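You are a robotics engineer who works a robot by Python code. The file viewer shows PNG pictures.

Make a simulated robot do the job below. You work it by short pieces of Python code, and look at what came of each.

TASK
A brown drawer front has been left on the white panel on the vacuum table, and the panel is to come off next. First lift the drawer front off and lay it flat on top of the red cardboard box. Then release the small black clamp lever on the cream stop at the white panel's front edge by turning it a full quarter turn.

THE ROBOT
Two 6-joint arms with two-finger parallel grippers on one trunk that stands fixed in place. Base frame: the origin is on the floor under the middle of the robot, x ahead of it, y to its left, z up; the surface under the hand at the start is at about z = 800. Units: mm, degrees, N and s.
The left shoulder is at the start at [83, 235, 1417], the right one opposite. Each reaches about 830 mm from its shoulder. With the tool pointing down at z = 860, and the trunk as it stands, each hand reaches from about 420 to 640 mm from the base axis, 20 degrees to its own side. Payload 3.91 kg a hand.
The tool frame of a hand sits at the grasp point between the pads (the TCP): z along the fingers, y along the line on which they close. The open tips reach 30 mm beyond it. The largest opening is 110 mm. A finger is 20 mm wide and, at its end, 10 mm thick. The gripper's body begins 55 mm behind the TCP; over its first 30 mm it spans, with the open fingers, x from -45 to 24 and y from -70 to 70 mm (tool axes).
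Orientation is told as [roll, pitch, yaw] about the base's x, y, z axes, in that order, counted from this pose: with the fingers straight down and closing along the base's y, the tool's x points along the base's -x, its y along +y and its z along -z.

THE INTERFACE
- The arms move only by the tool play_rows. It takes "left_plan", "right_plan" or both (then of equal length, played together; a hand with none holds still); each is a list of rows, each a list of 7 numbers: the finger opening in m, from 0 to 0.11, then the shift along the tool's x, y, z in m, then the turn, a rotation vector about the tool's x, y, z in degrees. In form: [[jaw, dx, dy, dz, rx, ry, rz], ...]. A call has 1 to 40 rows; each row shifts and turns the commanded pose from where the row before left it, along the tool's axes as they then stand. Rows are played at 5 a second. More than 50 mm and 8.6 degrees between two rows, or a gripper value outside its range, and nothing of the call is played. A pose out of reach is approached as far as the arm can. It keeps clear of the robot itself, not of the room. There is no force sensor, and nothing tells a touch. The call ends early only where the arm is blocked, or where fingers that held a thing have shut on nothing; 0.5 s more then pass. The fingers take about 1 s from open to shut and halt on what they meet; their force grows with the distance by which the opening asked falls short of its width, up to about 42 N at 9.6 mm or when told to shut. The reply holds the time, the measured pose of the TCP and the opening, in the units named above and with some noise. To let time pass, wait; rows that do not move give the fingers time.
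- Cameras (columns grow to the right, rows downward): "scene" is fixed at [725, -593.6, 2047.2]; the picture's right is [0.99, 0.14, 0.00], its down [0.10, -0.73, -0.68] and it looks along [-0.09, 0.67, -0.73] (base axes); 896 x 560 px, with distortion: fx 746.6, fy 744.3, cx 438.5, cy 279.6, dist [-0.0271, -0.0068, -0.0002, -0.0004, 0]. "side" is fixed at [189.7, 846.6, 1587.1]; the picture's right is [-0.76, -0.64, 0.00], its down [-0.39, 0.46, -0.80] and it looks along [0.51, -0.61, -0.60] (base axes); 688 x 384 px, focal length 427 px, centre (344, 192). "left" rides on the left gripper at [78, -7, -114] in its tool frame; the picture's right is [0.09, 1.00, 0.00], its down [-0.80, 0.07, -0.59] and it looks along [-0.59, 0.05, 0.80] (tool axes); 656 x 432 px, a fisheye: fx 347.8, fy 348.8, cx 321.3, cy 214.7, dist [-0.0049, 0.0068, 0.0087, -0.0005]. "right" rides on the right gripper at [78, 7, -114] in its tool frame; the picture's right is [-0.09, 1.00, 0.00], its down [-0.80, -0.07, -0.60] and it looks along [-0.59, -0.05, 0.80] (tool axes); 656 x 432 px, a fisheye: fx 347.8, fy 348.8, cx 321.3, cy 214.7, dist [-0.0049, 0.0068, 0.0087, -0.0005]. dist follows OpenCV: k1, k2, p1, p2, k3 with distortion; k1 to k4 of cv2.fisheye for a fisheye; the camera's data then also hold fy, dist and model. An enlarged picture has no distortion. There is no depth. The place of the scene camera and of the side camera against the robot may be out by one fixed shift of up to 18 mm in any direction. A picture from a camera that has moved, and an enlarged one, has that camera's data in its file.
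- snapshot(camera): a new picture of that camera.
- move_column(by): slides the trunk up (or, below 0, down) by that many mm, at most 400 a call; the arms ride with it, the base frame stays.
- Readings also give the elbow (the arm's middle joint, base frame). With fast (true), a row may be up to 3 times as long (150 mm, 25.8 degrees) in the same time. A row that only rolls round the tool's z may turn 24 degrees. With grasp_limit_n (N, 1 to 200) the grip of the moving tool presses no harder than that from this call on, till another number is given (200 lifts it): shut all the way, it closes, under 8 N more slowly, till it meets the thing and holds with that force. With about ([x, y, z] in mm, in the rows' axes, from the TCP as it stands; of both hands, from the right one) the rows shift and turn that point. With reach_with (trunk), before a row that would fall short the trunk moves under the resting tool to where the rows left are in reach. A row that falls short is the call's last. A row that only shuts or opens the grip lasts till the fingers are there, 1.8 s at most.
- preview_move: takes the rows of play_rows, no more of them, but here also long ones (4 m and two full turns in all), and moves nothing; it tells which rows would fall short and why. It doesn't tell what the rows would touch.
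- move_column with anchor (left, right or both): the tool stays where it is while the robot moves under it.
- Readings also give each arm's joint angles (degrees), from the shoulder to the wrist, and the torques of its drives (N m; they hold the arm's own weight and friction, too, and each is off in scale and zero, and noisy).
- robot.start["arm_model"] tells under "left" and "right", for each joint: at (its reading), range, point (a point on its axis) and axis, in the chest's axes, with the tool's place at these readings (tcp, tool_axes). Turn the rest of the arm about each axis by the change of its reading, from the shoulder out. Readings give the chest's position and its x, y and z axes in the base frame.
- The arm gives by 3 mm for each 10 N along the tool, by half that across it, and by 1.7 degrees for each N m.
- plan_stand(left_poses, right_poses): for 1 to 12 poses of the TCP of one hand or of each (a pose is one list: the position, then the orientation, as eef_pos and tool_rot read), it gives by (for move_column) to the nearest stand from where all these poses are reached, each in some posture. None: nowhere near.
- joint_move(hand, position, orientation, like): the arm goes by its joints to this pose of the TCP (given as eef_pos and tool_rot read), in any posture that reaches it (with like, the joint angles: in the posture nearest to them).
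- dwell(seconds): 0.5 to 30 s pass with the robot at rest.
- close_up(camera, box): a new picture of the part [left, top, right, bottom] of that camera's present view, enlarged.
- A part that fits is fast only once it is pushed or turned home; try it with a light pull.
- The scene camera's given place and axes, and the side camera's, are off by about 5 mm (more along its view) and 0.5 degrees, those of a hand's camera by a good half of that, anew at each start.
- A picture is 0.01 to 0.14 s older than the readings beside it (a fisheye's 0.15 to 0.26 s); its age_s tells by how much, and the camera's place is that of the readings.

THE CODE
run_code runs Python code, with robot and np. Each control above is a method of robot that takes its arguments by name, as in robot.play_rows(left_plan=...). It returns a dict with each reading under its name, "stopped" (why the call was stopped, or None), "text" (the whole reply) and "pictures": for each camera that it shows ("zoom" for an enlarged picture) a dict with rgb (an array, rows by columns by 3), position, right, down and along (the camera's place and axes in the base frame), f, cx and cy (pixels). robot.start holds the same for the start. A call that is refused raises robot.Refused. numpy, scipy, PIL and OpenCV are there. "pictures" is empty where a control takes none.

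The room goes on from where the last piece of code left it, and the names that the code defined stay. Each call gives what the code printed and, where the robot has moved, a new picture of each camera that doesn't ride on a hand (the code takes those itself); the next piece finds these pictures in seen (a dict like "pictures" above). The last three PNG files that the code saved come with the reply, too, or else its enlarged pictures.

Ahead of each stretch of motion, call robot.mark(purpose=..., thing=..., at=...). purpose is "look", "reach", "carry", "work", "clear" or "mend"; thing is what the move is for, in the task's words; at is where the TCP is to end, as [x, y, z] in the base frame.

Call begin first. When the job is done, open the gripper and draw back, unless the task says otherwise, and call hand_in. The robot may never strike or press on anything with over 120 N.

Request:
begin()

```text
The code runs in /workdir/runs/start0.
t: 0.0
left_eef_pos: [336.0, 394.3, 1315.6]
left_tool_rot: [0.2, 0.1, -0.2]
left_width: 110.0
left_joint angles: [10.5, 105.3, 0.0, 131.2, -71.9, 87.7, -138.1]
left_joint torques: [4.69, 11.15, -0.29, -1.11, 0.03, -0.03, -0.04]
left_elbow: [100.5, 571.9, 1512.9]
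right_eef_pos: [641.1, -233.5, 1117.4]
right_tool_rot: [-0.1, 0.1, 0.0]
right_width: 109.8
right_joint angles: [48.1, 11.2, 0.0, 67.6, 13.4, -114.5, 8.0]
right_joint torques: [19.56, 3.78, 0.25, 4.91, -0.02, 0.08, -0.03]
right_elbow: [368.8, -270.4, 1204.8]
trunk travel left (down, up): [-912.0, 28.0]
chest position: [4.8, 2.6, 1417.3]
chest axes: [[1.0, 0.0, -0.0038], [0.0, 1.0, -0.0013], [0.0038, 0.0013, 1.0]]
at 0 s; pictures: scene, side
```

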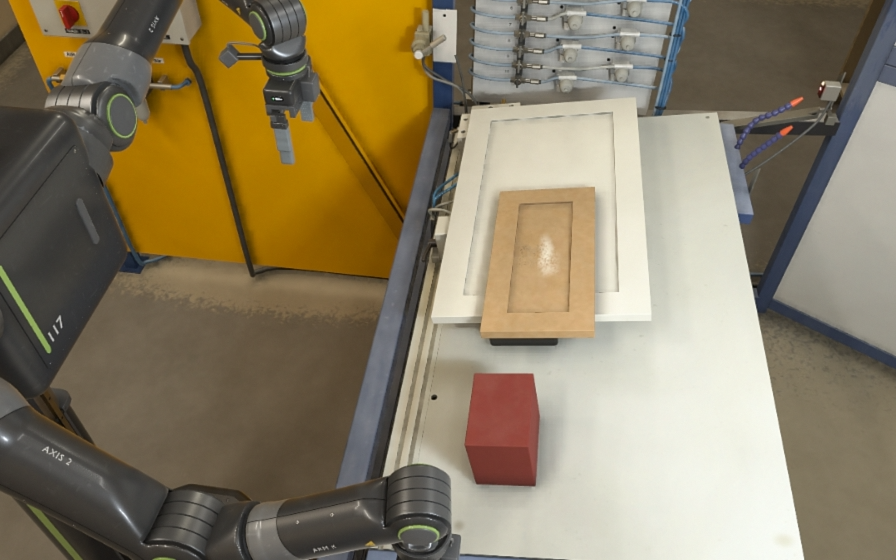

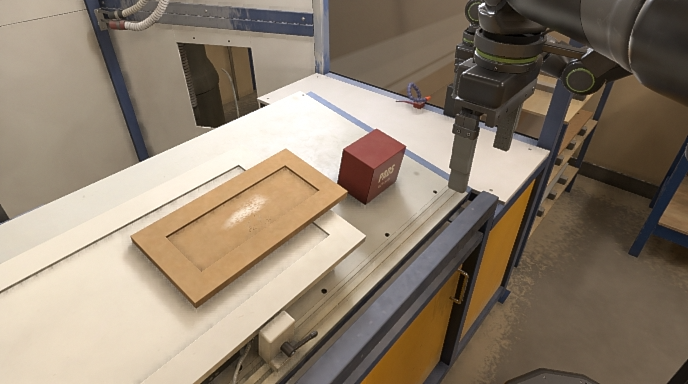

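```python
from PIL import Image
print(robot.start.keys())
print(robot.start['arm_model'])
for k,v in robot.start['pictures'].items():
    print(k,{a:b for a,b in v.items() if a!='rgb'})
z1=robot.close_up(camera='side',box=[230,290,350,384])
z2=robot.close_up(camera='scene',box=[400,170,660,360])
z3=robot.close_up(camera='scene',box=[420,330,620,500])
for z in (z1,z2,z3):
    p=z['pictures']['zoom']; print(p['rgb'].shape,{a:b for a,b in p.items() if a!='rgb'})
```

```text
dict_keys(['stopped', 'text', 't', 'left_eef_pos', 'left_tool_rot', 'left_width', 'left_joint angles', 'left_joint torques', 'left_elbow', 'right_eef_pos', 'right_tool_rot', 'right_width', 'right_joint angles', 'right_joint torques', 'right_elbow', 'trunk travel left (down, up)', 'chest position', 'chest axes', 'pictures', 'arm_model'])
{'left': {'at': [10.5, 105.26, 0.0, 131.23, -71.87, 87.7, -138.13], 'range': [[-66.0, 170.0], [-23.0, 147.0], [0.0, 0.0], [2.0, 144.0], [-164.0, 164.0], [-115.0, 115.0], [-172.0, 172.0]], 'point': [[74.6, 163.1, 0.7], [77.7, 233.0, 1.1], [77.3, 334.3, 28.8], [96.0, 569.7, 97.2], [177.7, 521.4, 99.9], [323.9, 389.4, 92.3], [324.3, 389.6, 37.3]], 'axis': [[0.001, -0.9686, -0.2487], [0.9826, -0.0453, 0.1802], [0.0, 0.0, 0.0], [0.1858, 0.2603, -0.9475], [-0.7416, 0.6697, 0.0386], [0.6704, 0.742, 0.0069], [-0.0059, -0.0041, 1.0]], 'slides': [False, False, False, False, False, False, False], 'tcp': [325.0, 390.2, -97.7], 'tool_axes': [[-1.0, 0.004, -0.0059], [0.0039, 1.0, 0.0041], [0.0059, 0.0041, -1.0]]}, 'right': {'at': [48.14, 11.15, 0.0, 67.63, 13.4, -114.45, 8.05], 'range': [[-66.0, 170.0], [-23.0, 147.0], [0.0, 0.0], [2.0, 144.0], [-164.0, 164.0], [-115.0, 115.0], [-172.0, 172.0]], 'point': [[74.6, -166.9, 0.3], [87.4, -235.5, 5.8], [165.8, -247.1, -63.1], [361.9, -270.5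, -209.5], [454.0, -262.1, -188.2], [631.2, -236.9, -105.4], [631.5, -236.8, -160.3]], 'axis': [[-0.0009, -0.9692, 0.2461], [-0.6646, -0.1833, -0.7244], [0.0, 0.0, 0.0], [0.0404, -0.9768, 0.2101], [0.8985, 0.1275, 0.4201], [0.1406, -0.9901, -0.0002], [0.0066, 0.0012, -1.0]], 'slides': [False, False, False, False, False, False, False], 'tcp': [632.4, -236.7, -295.3], 'tool_axes': [[-1.0, -0.0006, -0.0066], [-0.0006, 1.0, 0.0012], [0.0066, 0.0012, -1.0]]}}
scene {'position': array([ 725. , -593.6, 2047.2]), 'right': array([0.9903, 0.1388, 0.    ]), 'down': array([ 0.1018, -0.7263, -0.6798]), 'along': array([-0.0943,  0.6733, -0.7334]), 'f': 746.6, 'cx': 438.5, 'cy': 279.6, 'fy': 744.3, 'dist': array([-0.0271, -0.0068, -0.0002, -0.0004,  0.    ]), 'model': 'radial', 'age_s': 0.085}
right {'position': array([ 561.8, -227. , 1232.1]), 'right': array([ 0.0882,  0.9961, -0.0012]), 'down': array([ 0.8016, -0.0702,  0.5937]), 'along': array([ 0.5913, -0.0532, -0.8047]), 'f': 347.8, 'cx': 321.3, 'cy': 214.7, 'fy': 348.8, 'dist': array([-0.0049,  0.0068,  0.0087, -0.0005]), 'model': 'fisheye', 'age_s': 0.231}
left {'position': array([ 258. ,  386.7, 1427.9]), 'right': array([-8.470e-02,  9.964e-01,  5.000e-04]), 'down': array([0.8019, 0.0679, 0.5934]), 'along': array([ 0.5913,  0.0507, -0.8048]), 'f': 347.8, 'cx': 321.3, 'cy': 214.7, 'fy': 348.8, 'dist': array([-0.0049,  0.0068,  0.0087, -0.0005]), 'model': 'fisheye', 'age_s': 0.224}
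side {'position': array([ 189.7,  846.6, 1587.1]), 'right': array([-0.7648, -0.6443,  0.    ]), 'down': array([-0.388 ,  0.4606, -0.7983]), 'along': array([ 0.5143, -0.6106, -0.6022]), 'f': 426.7, 'cx': 344.0, 'cy': 192.0, 'age_s': 0.086}
(384, 688, 3) {'position': array([ 189.7,  846.6, 1587.1]), 'right': array([-0.7648, -0.6443,  0.    ]), 'down': array([-0.388 ,  0.4606, -0.7983]), 'along': array([ 0.5143, -0.6106, -0.6022]), 'f': 1743.2, 'cx': 564.6, 'cy': -400.3, 'age_s': 0.086}
(563, 896, 3) {'position': array([ 725. , -593.6, 2047.2]), 'right': array([0.9903, 0.1388, 0.    ]), 'down': array([ 0.1018, -0.7263, -0.6798]), 'along': array([-0.0943,  0.6733, -0.7334]), 'f': 2199.4, 'cx': 177.3, 'cy': 324.9, 'age_s': 0.085}
(563, 896, 3) {'position': array([ 725. , -593.6, 2047.2]), 'right': array([0.9903, 0.1388, 0.    ]), 'down': array([ 0.1018, -0.7263, -0.6798]), 'along': array([-0.0943,  0.6733, -0.7334]), 'f': 2450.6, 'cx': 179.0, 'cy': -165.9, 'age_s': 0.085}
at 0 s; pictures: 002_zoom.png, 003_zoom.png, 004_zoom.png
```

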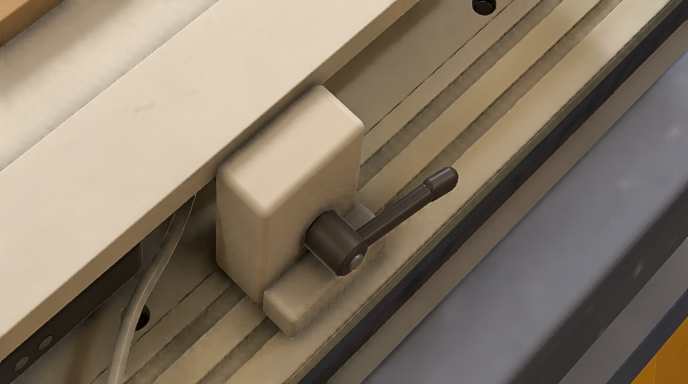

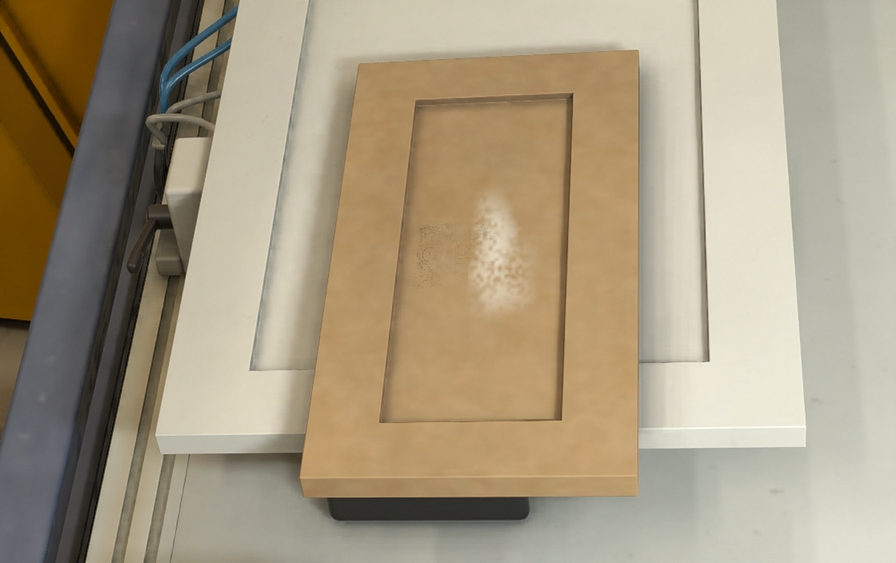

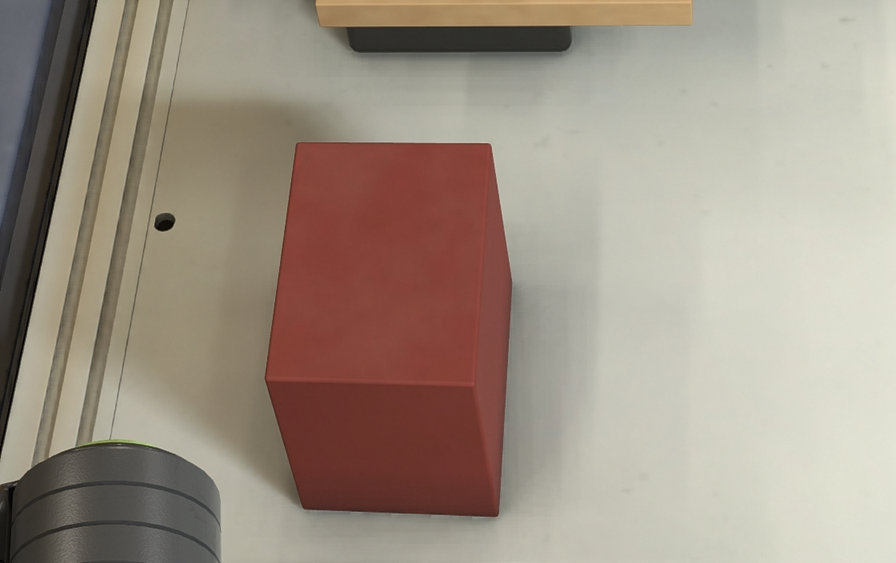

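```python
Z={}
Z['side_lever']=z1['pictures']['zoom'];Z['scene_df']=z2['pictures']['zoom'];Z['scene_box']=z3['pictures']['zoom']
Z['side_df']=robot.close_up(camera='side',box=[120,120,420,320])['pictures']['zoom']
Z['side_box']=robot.close_up(camera='side',box=[270,115,430,260])['pictures']['zoom']
Z['r0']=robot.snapshot(camera='right')['pictures']['right']
Z['l0']=robot.snapshot(camera='left')['pictures']['left']
Image.fromarray(Z['side_df']['rgb']).resize((1376,768),Image.LANCZOS).save('a.png')
Image.fromarray(Z['side_box']['rgb']).resize((1376,768),Image.LANCZOS).save('b.png')
Image.fromarray(np.vstack([Z['r0']['rgb'],Z['l0']['rgb']])).save('c.png')
```

```text
at 0 s; pictures: a.png, b.png, c.png
```

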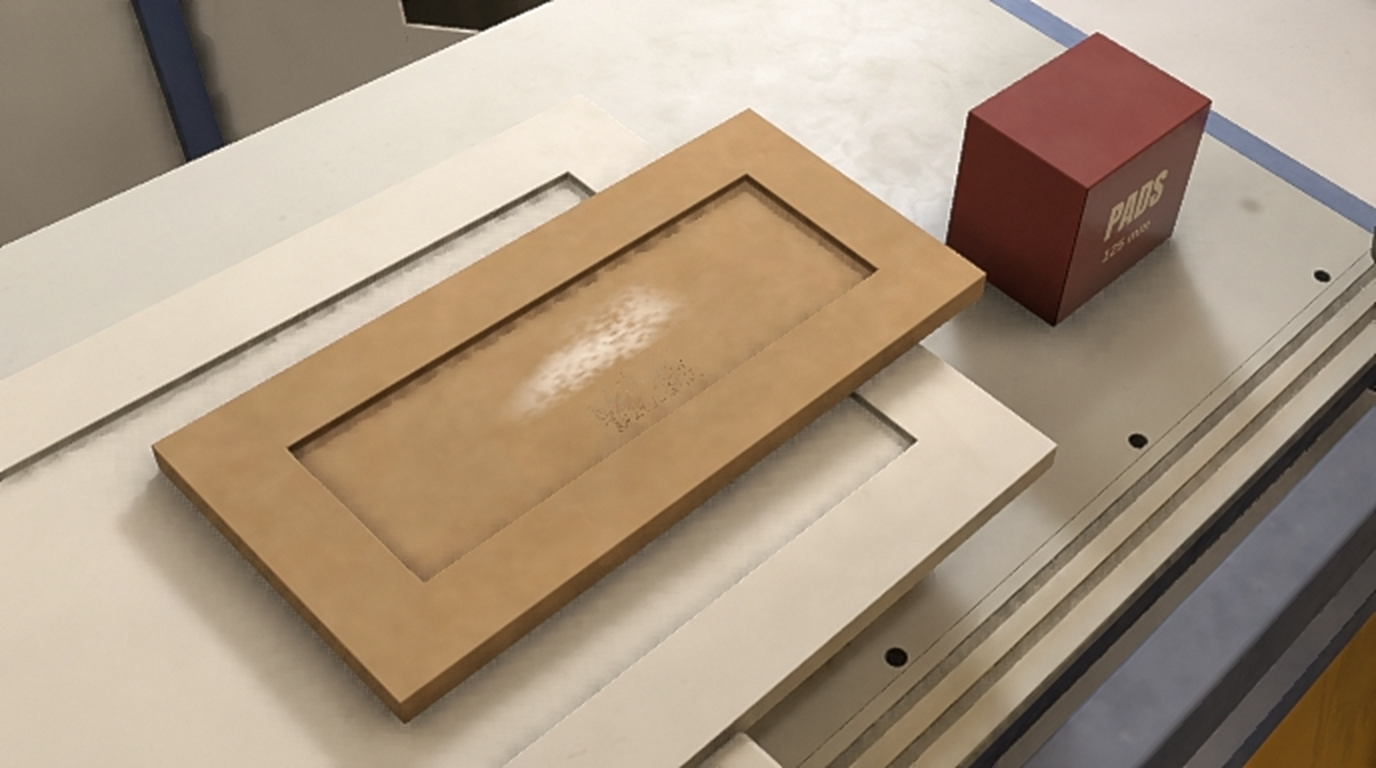

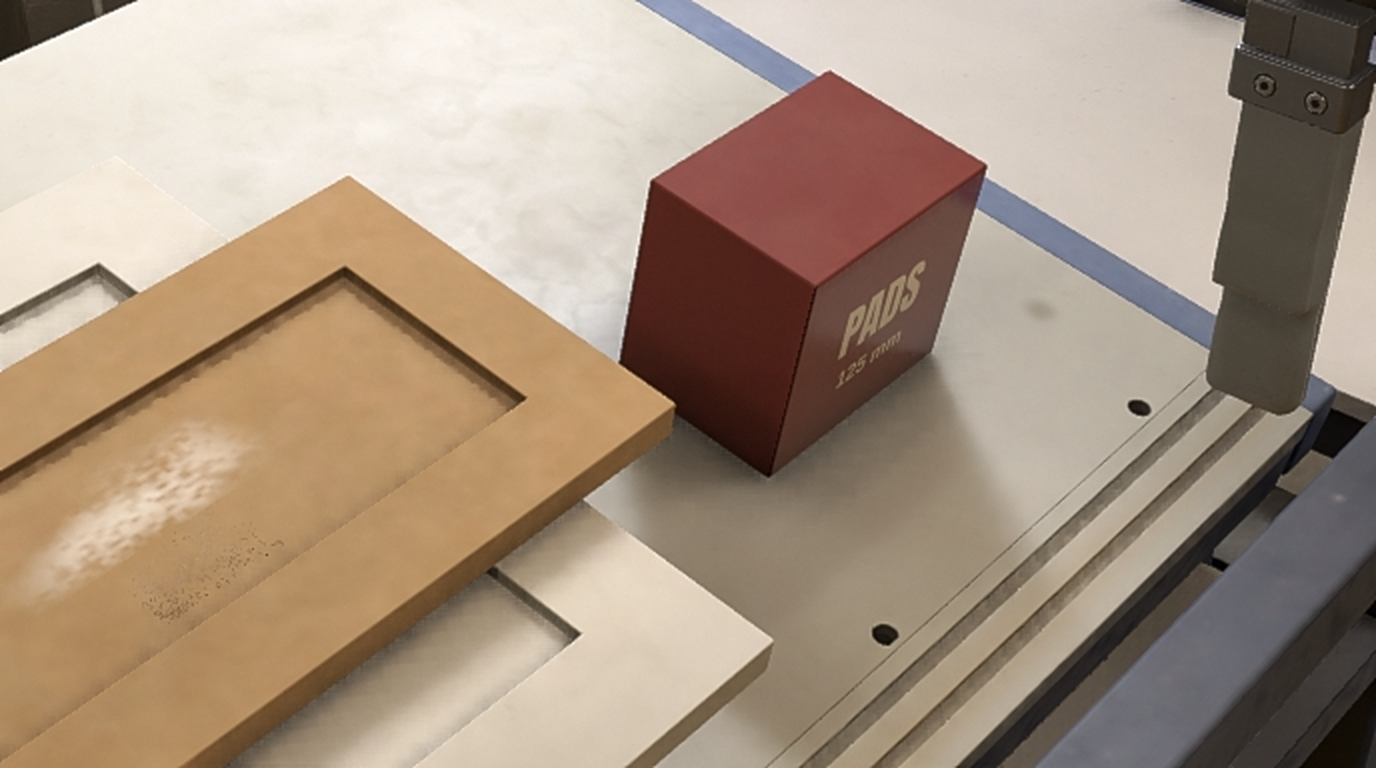

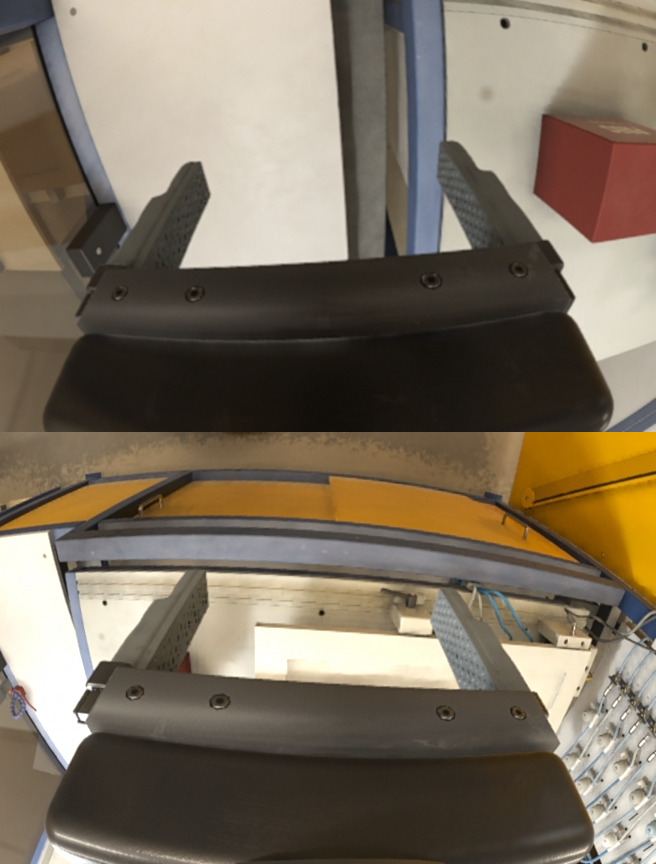

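```python
import cv2
from scipy.spatial.transform import Rotation as Rot
def ray(p,u,v):
    f=p['f'];fy=p.get('fy',f)
    K=np.array([[f,0,p['cx']],[0,fy,p['cy']],[0,0,1.]])
    m=p.get('model')
    pt=np.array([[[u,v]]],float)
    if m=='fisheye':
        x,y=cv2.fisheye.undistortPoints(pt,K,np.array(p['dist'],float))[0,0]
    elif m=='radial':
        x,y=cv2.undistortPoints(pt,K,np.array(p['dist'],float))[0,0]
    else:
        x,y=(u-p['cx'])/f,(v-p['cy'])/fy
    d=x*np.array(p['right'])+y*np.array(p['down'])+np.array(p['along'])
    return np.array(p['position'],float),d/np.linalg.norm(d)
def proj(p,P):
    P=np.atleast_2d(np.array(P,float))-p['position']
    c=np.stack([P@p['right'],P@p['down'],P@p['along']],1)
    f=p['f'];fy=p.get('fy',f)
    K=np.array([[f,0,p['cx']],[0,fy,p['cy']],[0,0,1.]])
    m=p.get('model')
    if m=='fisheye':
        r=np.hypot(c[:,0],c[:,1]);th=np.arctan2(r,c[:,2]);k=p['dist']
        td=th*(1+k[0]*th**2+k[1]*th**4+k[2]*th**6+k[3]*th**8)
        o=np.stack([f*td*c[:,0]/r+p['cx'],fy*td*c[:,1]/r+p['cy']],1)
    else:
        o=cv2.projectPoints(c,np.zeros(3),np.zeros(3),K,np.array(p['dist'],float) if m=='radial' else None)[0][:,0]
    return o
def tri(*obs):
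    A=np.zeros((3,3));b=np.zeros(3);rs=[ray(*o) for o in obs]
    for o,d in rs:
        M=np.eye(3)-np.outer(d,d);A+=M;b+=M@o
    P=np.linalg.solve(A,b)
    return P.round(1),[round(float(np.linalg.norm(np.cross(P-o,d))),1) for o,d in rs]
def onz(p,u,v,z):
    o,d=ray(p,u,v);return (o+d*(z-o[2])/d[2]).round(1)
sd,sc,sb,cb=Z['side_df'],Z['scene_df'],Z['side_box'],Z['scene_box']
def h(u,v):return ((u+.5)/2-.5,(v+.5)/2-.5)
C={
'df_near_right':((sd,*h(986,274)),(sc,301,478)),
'df_far_right':((sd,*h(749,108)),(sc,638,476)),
'df_far_left':((sd,*h(152,447)),(sc,639,50)),
'df_near_left':((sd,*h(402,703)),(sc,359,64)),
'df_in_nr':((sd,*h(879,269)),(sc,380,422)),
'df_in_fr':((sd,*h(747,174)),(sc,562,420)),
'df_in_fl':((sd,*h(288,448)),(sc,574,93)),
'df_in_nl':((sd,*h(425,582)),(sc,416,100)),
'df_nr_bot':((sd,*h(983,297)),(sc,303,497)),
'panel_nr':((sd,*h(1057,445)),(sc,156,436)),
'panel_nr_bot':((sd,*h(1054,464)),(sc,160,454)),
'panel_fr':((sd,*h(580,94)),(sc,806,427)),
'panel_in_nr':((sd,*h(917,440)),(sc,250,370)),
'panel_in_fr':((sd,*h(569,172)),(sc,709,361)),
'box_nl':((sb,*h(814,287)),(cb,297,143)),
'box_fl':((sb,*h(651,181)),(cb,490,144)),
'box_fr':((sb,*h(828,70)),(cb,475,385)),
'box_nr':((sb,*h(988,166)),(cb,266,378)),
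'box_nr_bot':((sb,*h(932,351)),(cb,303,509)),
'hole':((sb,*h(885,634)),(cb,164,222)),
}
for k,o in C.items(): print(k,*tri(*o))
```

```text
df_near_right [ 683.   248.6 1004.5] [0.1, 0.1]
df_far_right [ 880.4  248.2 1041.3] [0.6, 0.6]
df_far_left [ 884.   651.3 1030.7] [1.2, 1.2]
df_near_left [686.2 651.2 994.1] [1.1, 1.1]
df_in_nr [ 727.2  293.3 1012.3] [0.3, 0.3]
df_in_fr [ 836.2  293.1 1032.3] [0.5, 0.5]
df_in_fl [ 839.6  605.6 1024.2] [1.1, 1.1]
df_in_nl [ 730.2  606.  1004. ] [1.1, 1.1]
df_nr_bot [685.  248.7 986.3] [0.2, 0.2]
panel_nr [585.9 303.  963.8] [0.3, 0.3]
panel_nr_bot [588.4 302.  947.2] [0.1, 0.1]
panel_fr [ 981.1  303.5 1038. ] [1.0, 1.0]
panel_in_nr [640.1 358.5 974.4] [0.5, 0.5]
panel_in_fr [ 926.6  358.4 1028.1] [0.8, 0.8]
box_nl [ 683.   149.3 1013.7] [0.7, 0.7]
box_fl [ 780.2  149.2 1031.6] [0.4, 0.4]
box_fr [ 780.4    9.7 1032.5] [0.3, 0.3]
box_nr [ 682.1   10.2 1014.3] [0.3, 0.3]
box_nr_bot [704.7   9.2 891.7] [0.0, 0.0]
hole [607.4 185.8 871.6] [0.2, 0.2]
at 0 s; pictures: none, as the robot has not moved
```

```python
Z['r_box']=robot.close_up(camera='right',box=[440,0,656,260])['pictures']['zoom']
Z['l_pan']=robot.close_up(camera='left',box=[230,130,450,275])['pictures']['zoom']
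Z['l_hole']=robot.close_up(camera='left',box=[40,100,240,260])['pictures']['zoom']
def sv(p,n,s=2):
    a=p['rgb'];Image.fromarray(a).resize((a.shape[1]*s,a.shape[0]*s),Image.LANCZOS).save(n)
sv(Z['r_box'],'a.png');sv(Z['l_pan'],'b.png');sv(Z['l_hole'],'c.png')
for k in ('r_box','l_pan','l_hole'):print({a:b for a,b in Z[k].items() if a!='rgb'})
```

```text
{'position': array([ 561.8, -227. , 1232.1]), 'right': array([ 0.0882,  0.9961, -0.0012]), 'down': array([ 0.8016, -0.0702,  0.5937]), 'along': array([ 0.5913, -0.0532, -0.8047]), 'f': 475.2, 'cx': -170.0, 'cy': 546.2, 'age_s': 0.231}
{'position': array([ 258. ,  386.7, 1427.9]), 'right': array([-8.470e-02,  9.964e-01,  5.000e-04]), 'down': array([0.8019, 0.0679, 0.5934]), 'along': array([ 0.5913,  0.0507, -0.8048]), 'f': 978.2, 'cx': 268.2, 'cy': 365.4, 'age_s': 0.224}
{'position': array([ 258. ,  386.7, 1427.9]), 'right': array([-8.470e-02,  9.964e-01,  5.000e-04]), 'down': array([0.8019, 0.0679, 0.5934]), 'along': array([ 0.5913,  0.0507, -0.8048]), 'f': 764.4, 'cx': 838.6, 'cy': 433.9, 'age_s': 0.224}
at 0 s; pictures: a.png, b.png, c.png
```

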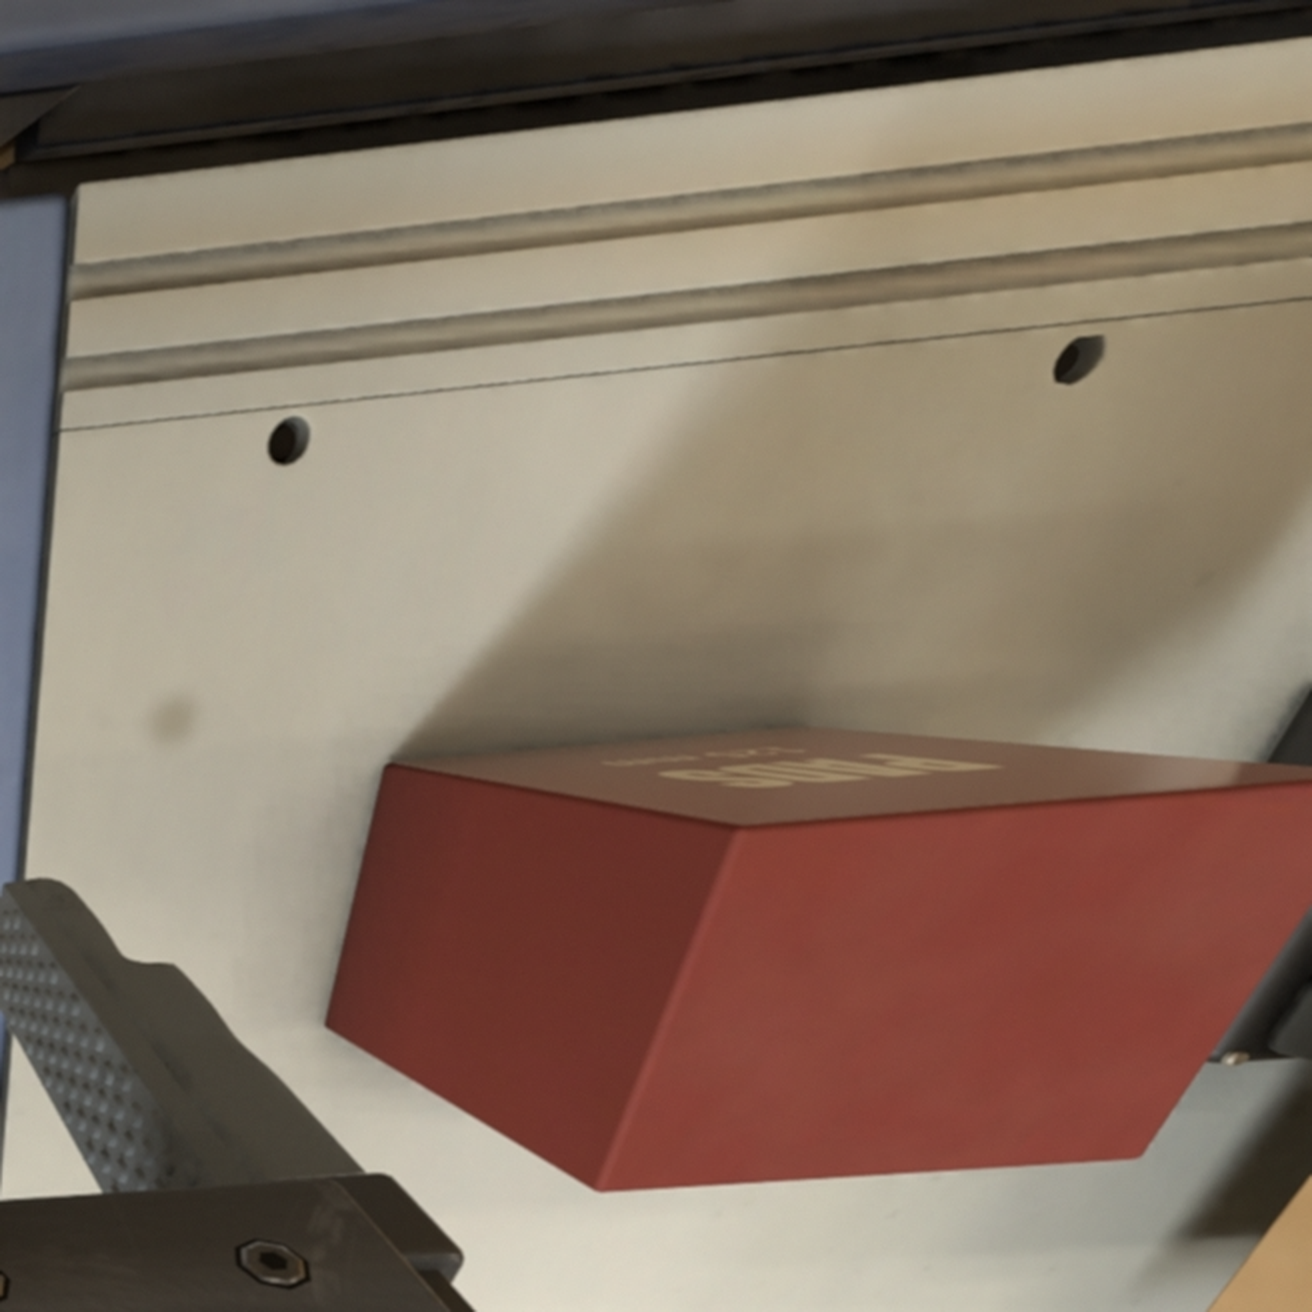

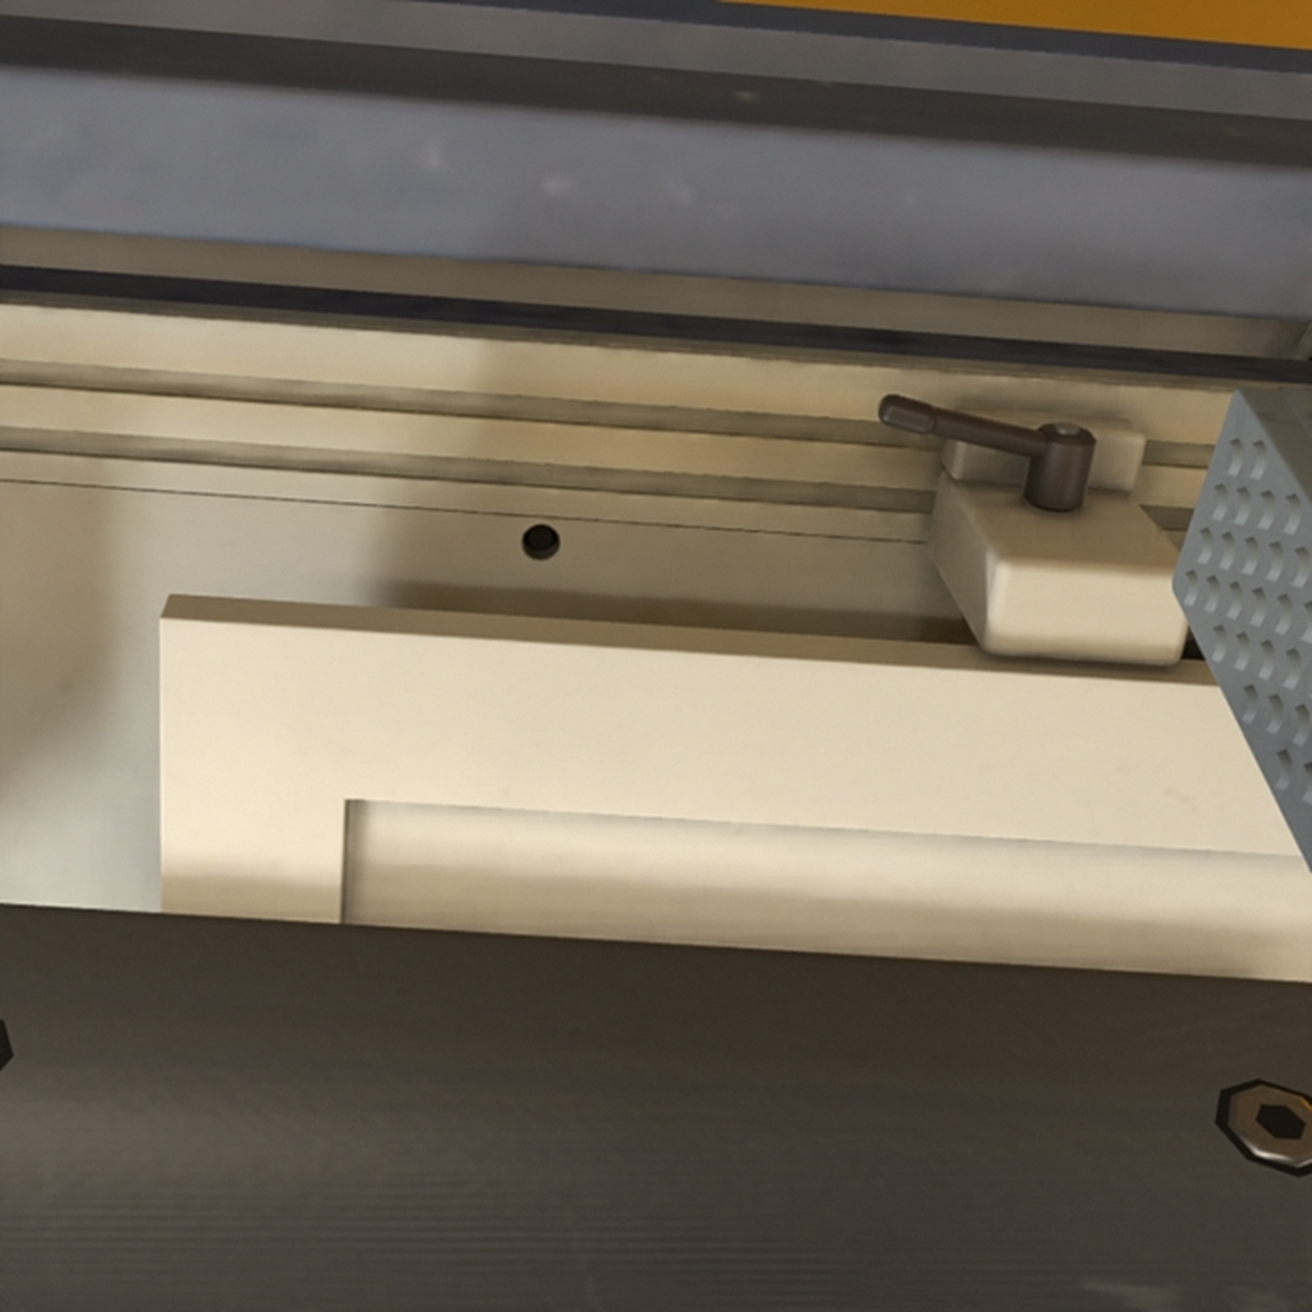

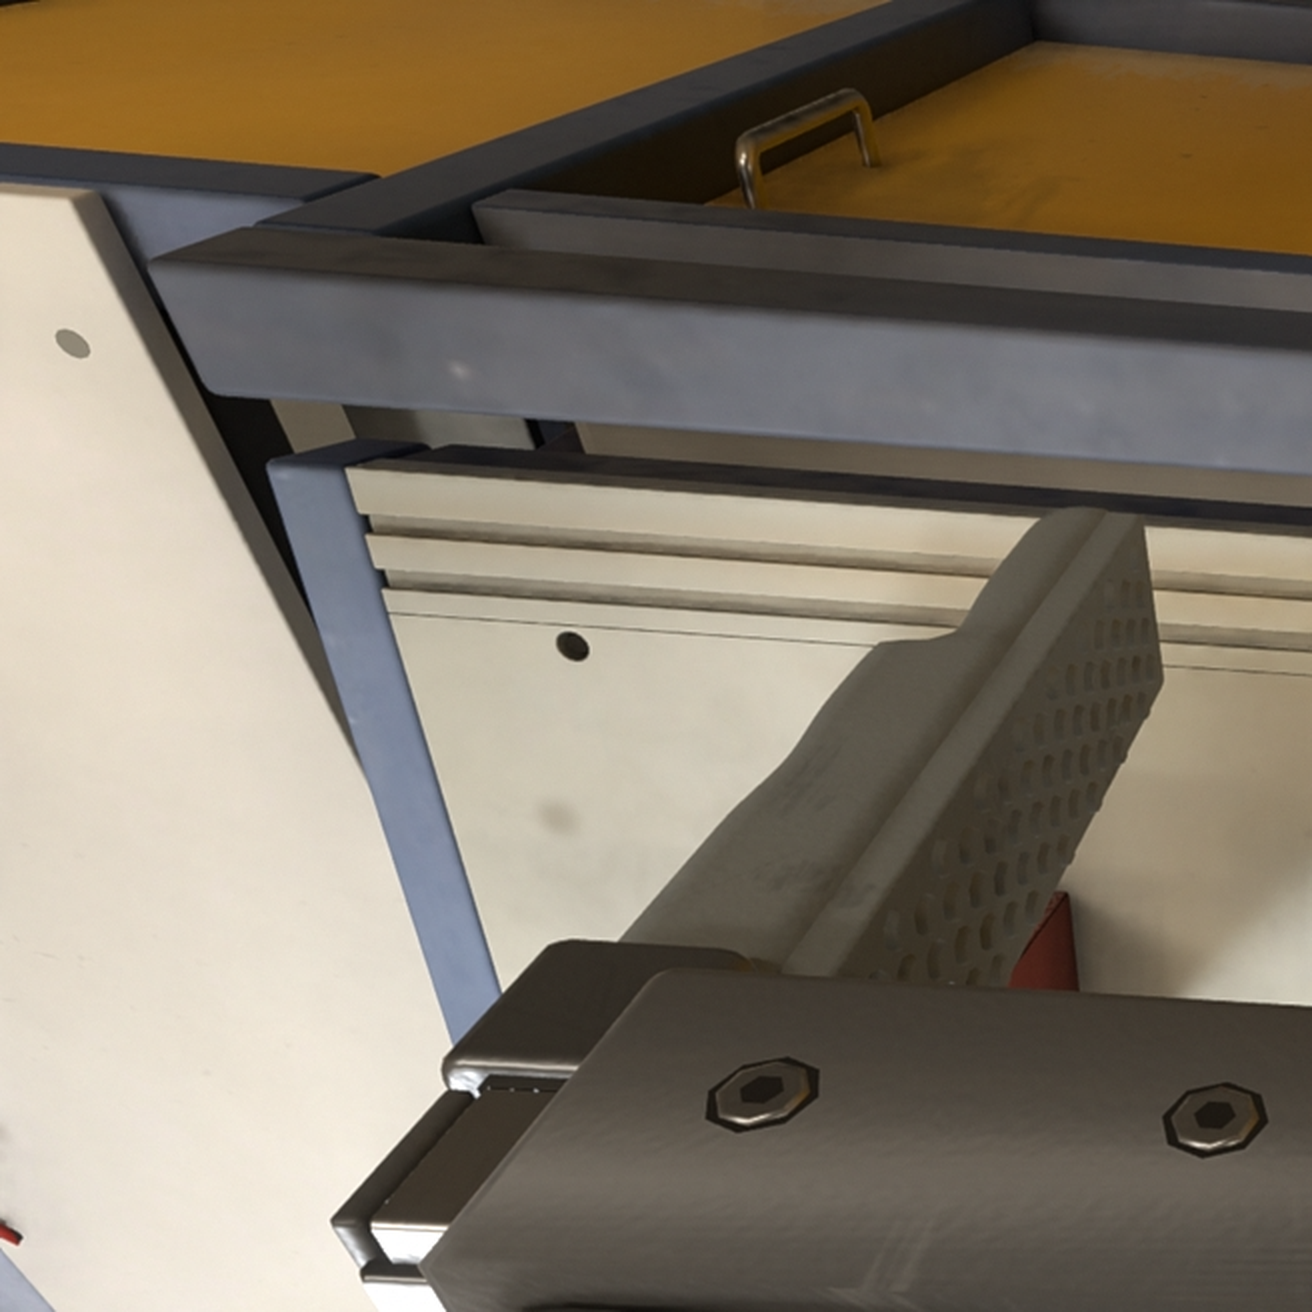

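```python
Z['sc_lh']=robot.close_up(camera='scene',box=[190,0,370,175])['pictures']['zoom']
Z['sd_lh']=robot.close_up(camera='side',box=[420,0,640,200])['pictures']['zoom']
Z['sc_lever']=robot.close_up(camera='scene',box=[385,190,485,283])['pictures']['zoom']
sv(Z['sc_lh'],'a.png');sv(Z['sd_lh'],'b.png');sv(Z['sc_lever'],'c.png')
```

```text
at 0 s; pictures: a.png, b.png, c.png
```

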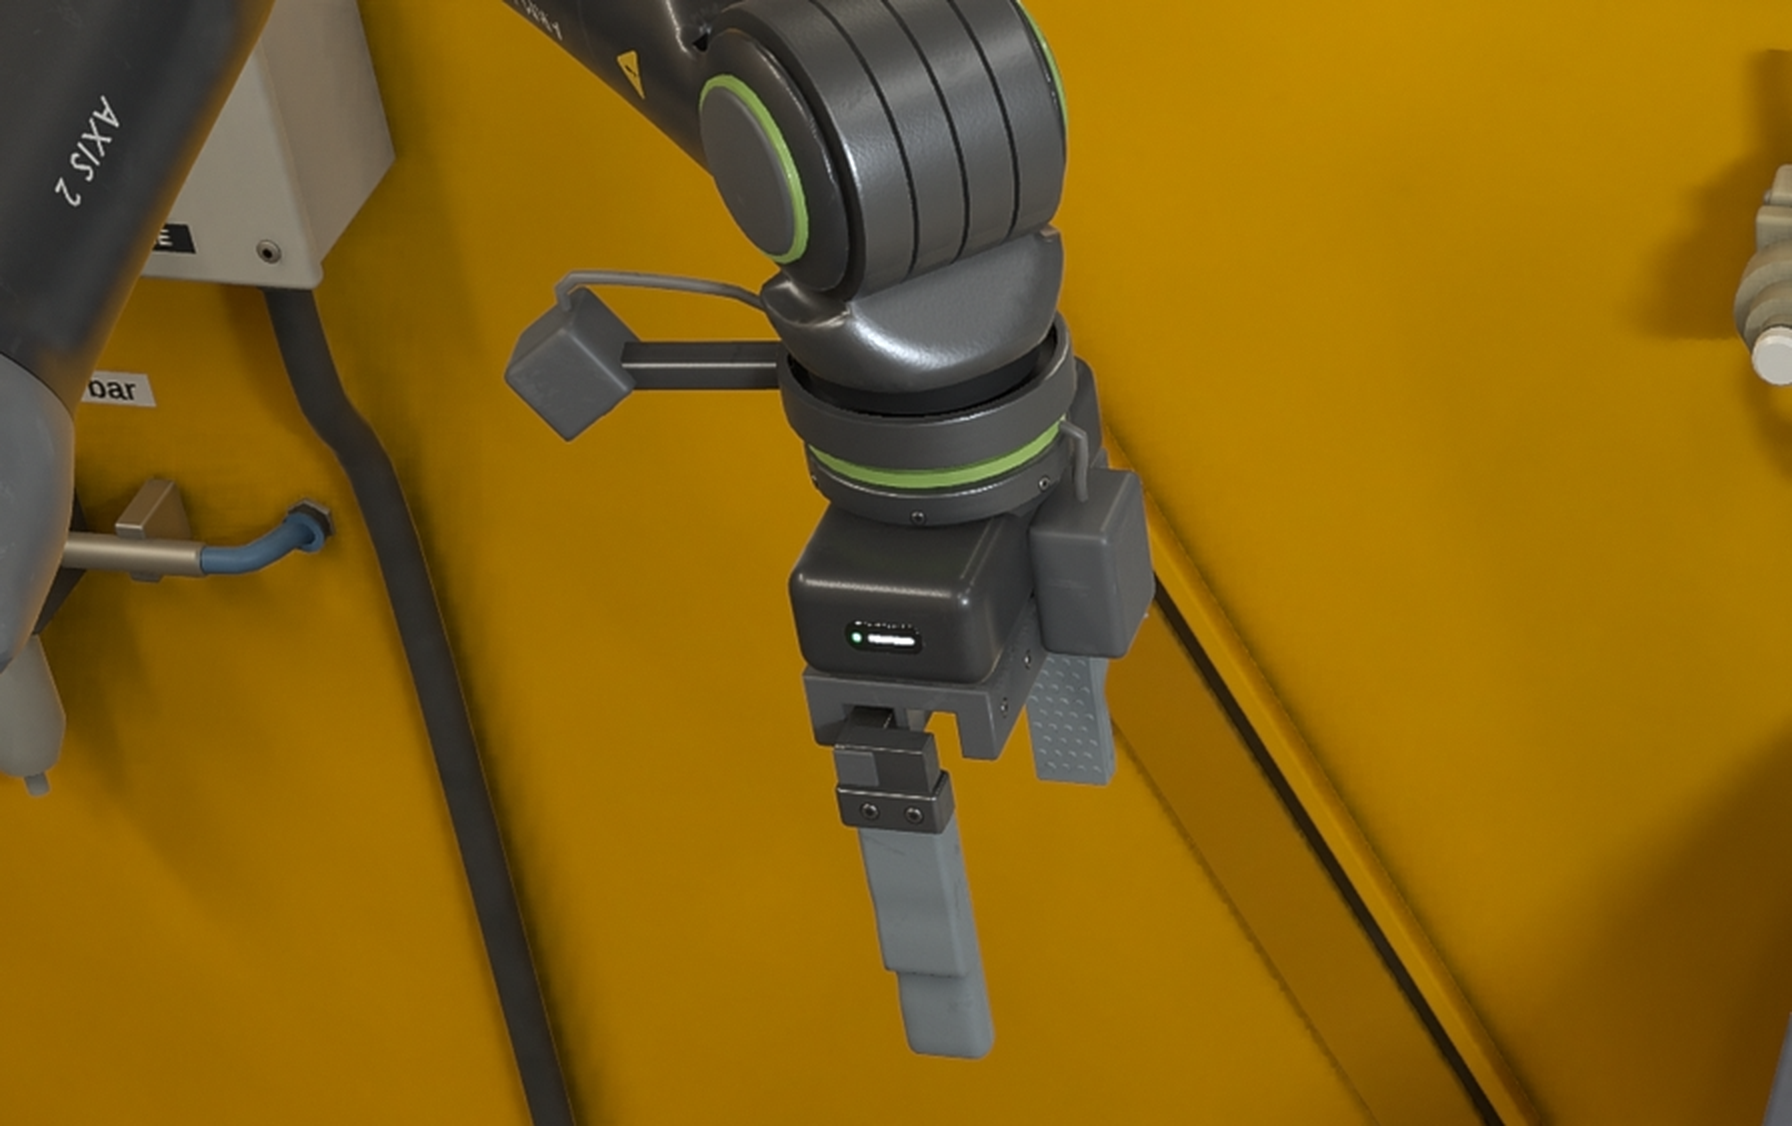

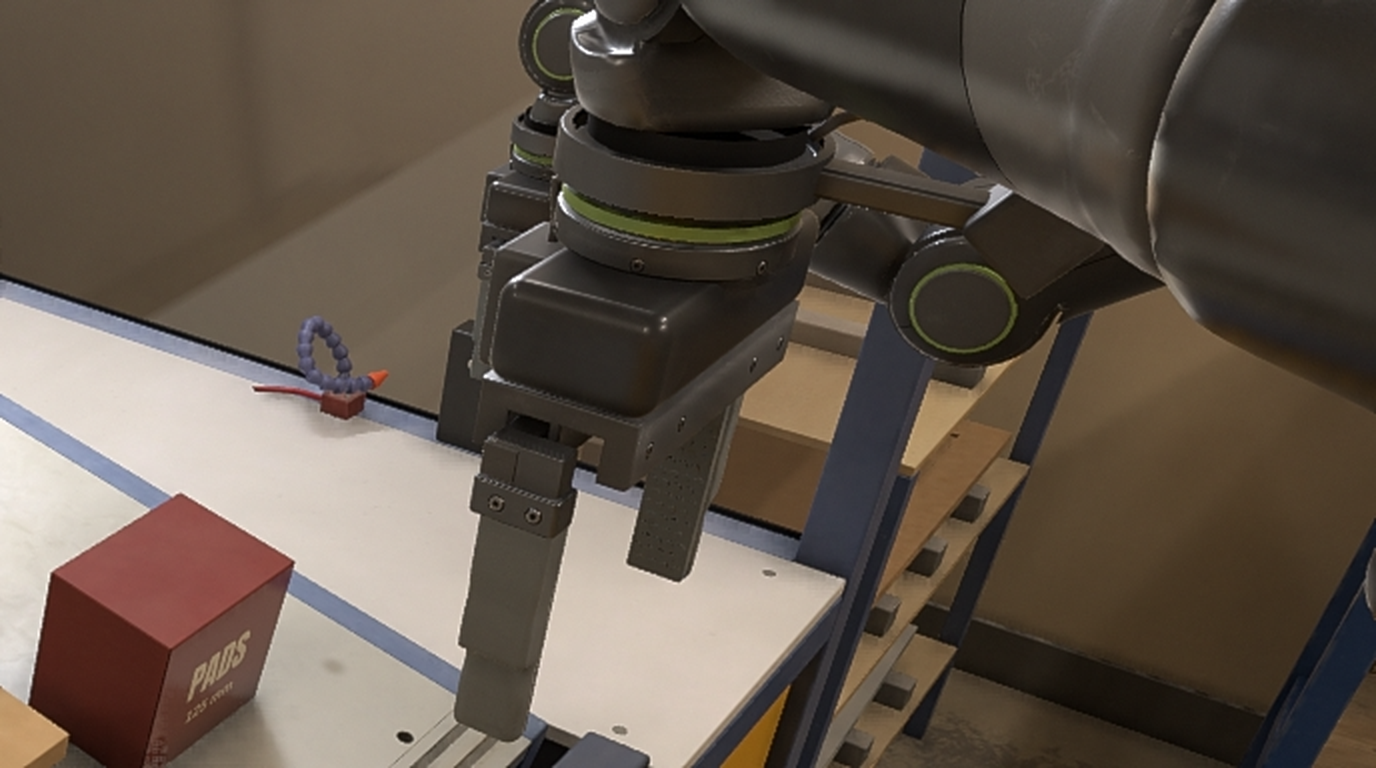

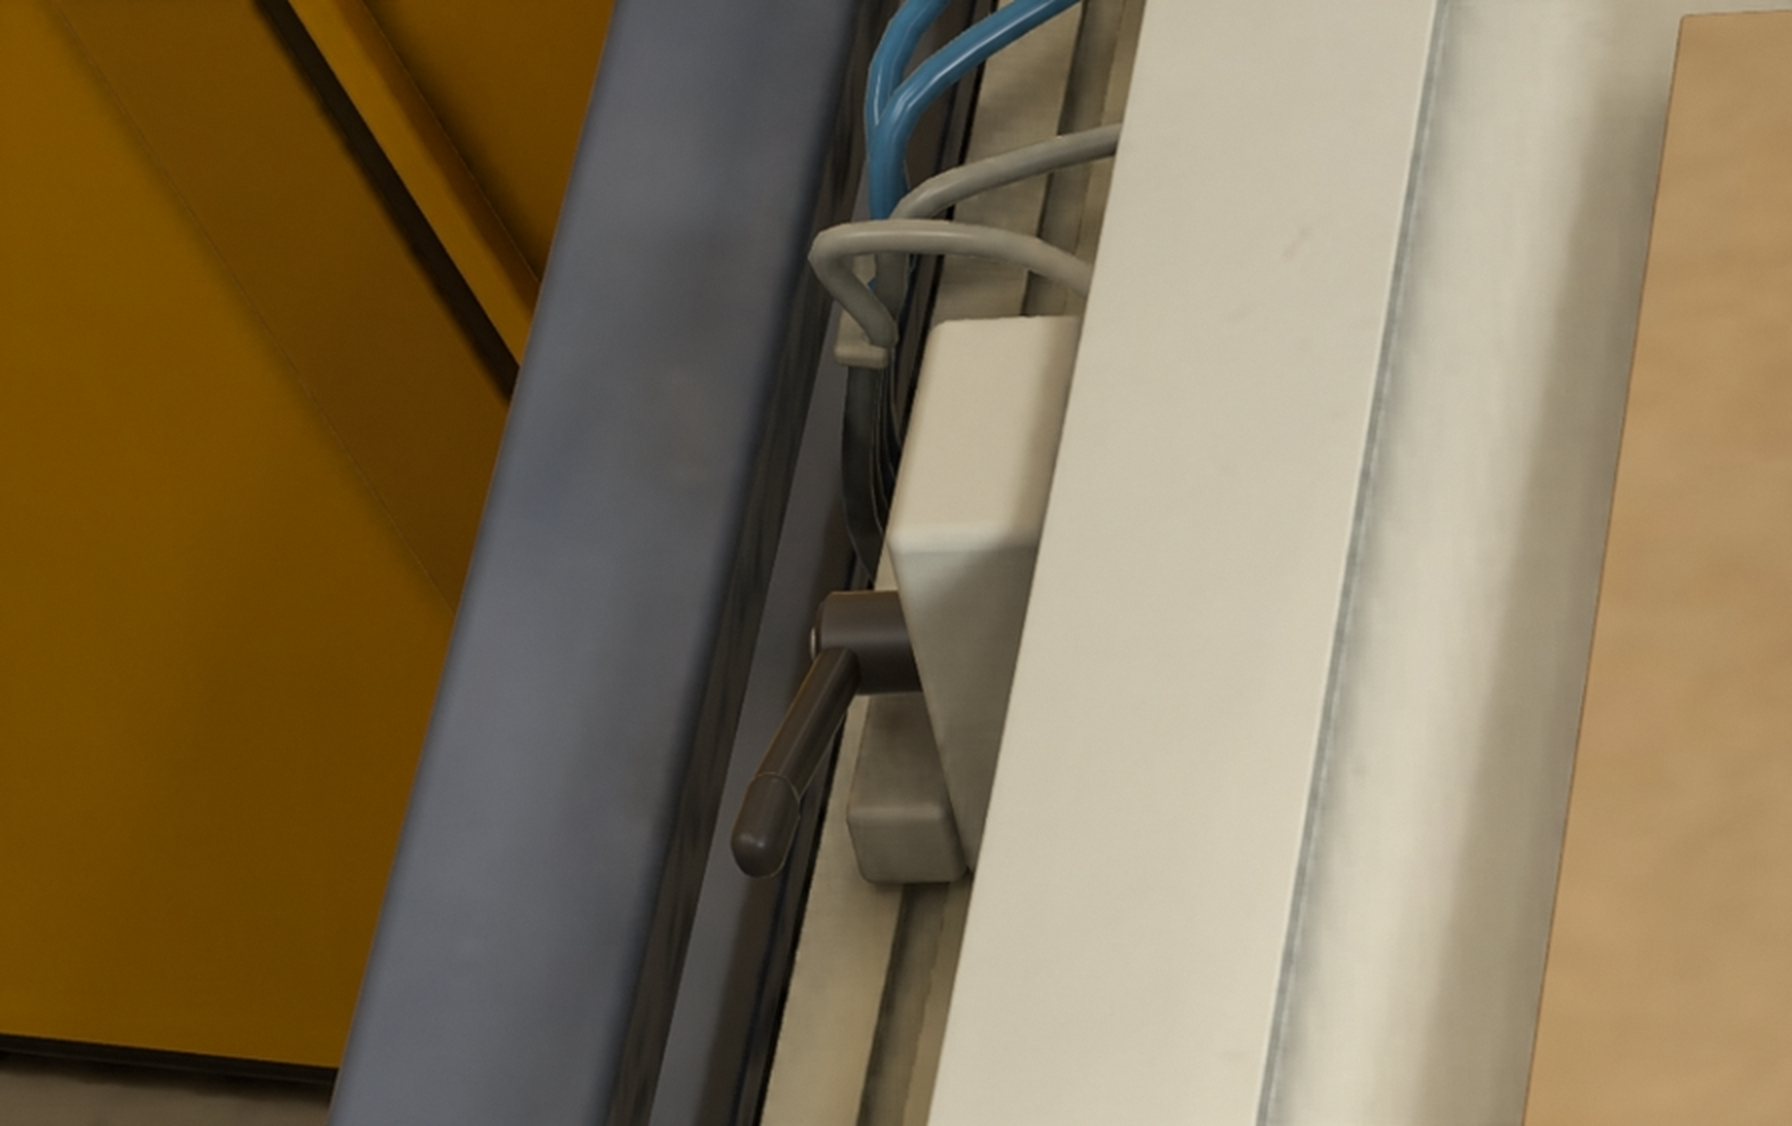

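```python
Z['r_fing']=robot.close_up(camera='right',box=[160,60,500,300])['pictures']['zoom']
Z['sd_rail']=robot.close_up(camera='side',box=[380,160,540,260])['pictures']['zoom']
sv(Z['r_fing'],'a.png');sv(Z['sd_rail'],'b.png');sv(Z['side_lever'],'c.png')
```

```text
at 0 s; pictures: a.png, b.png, c.png
```

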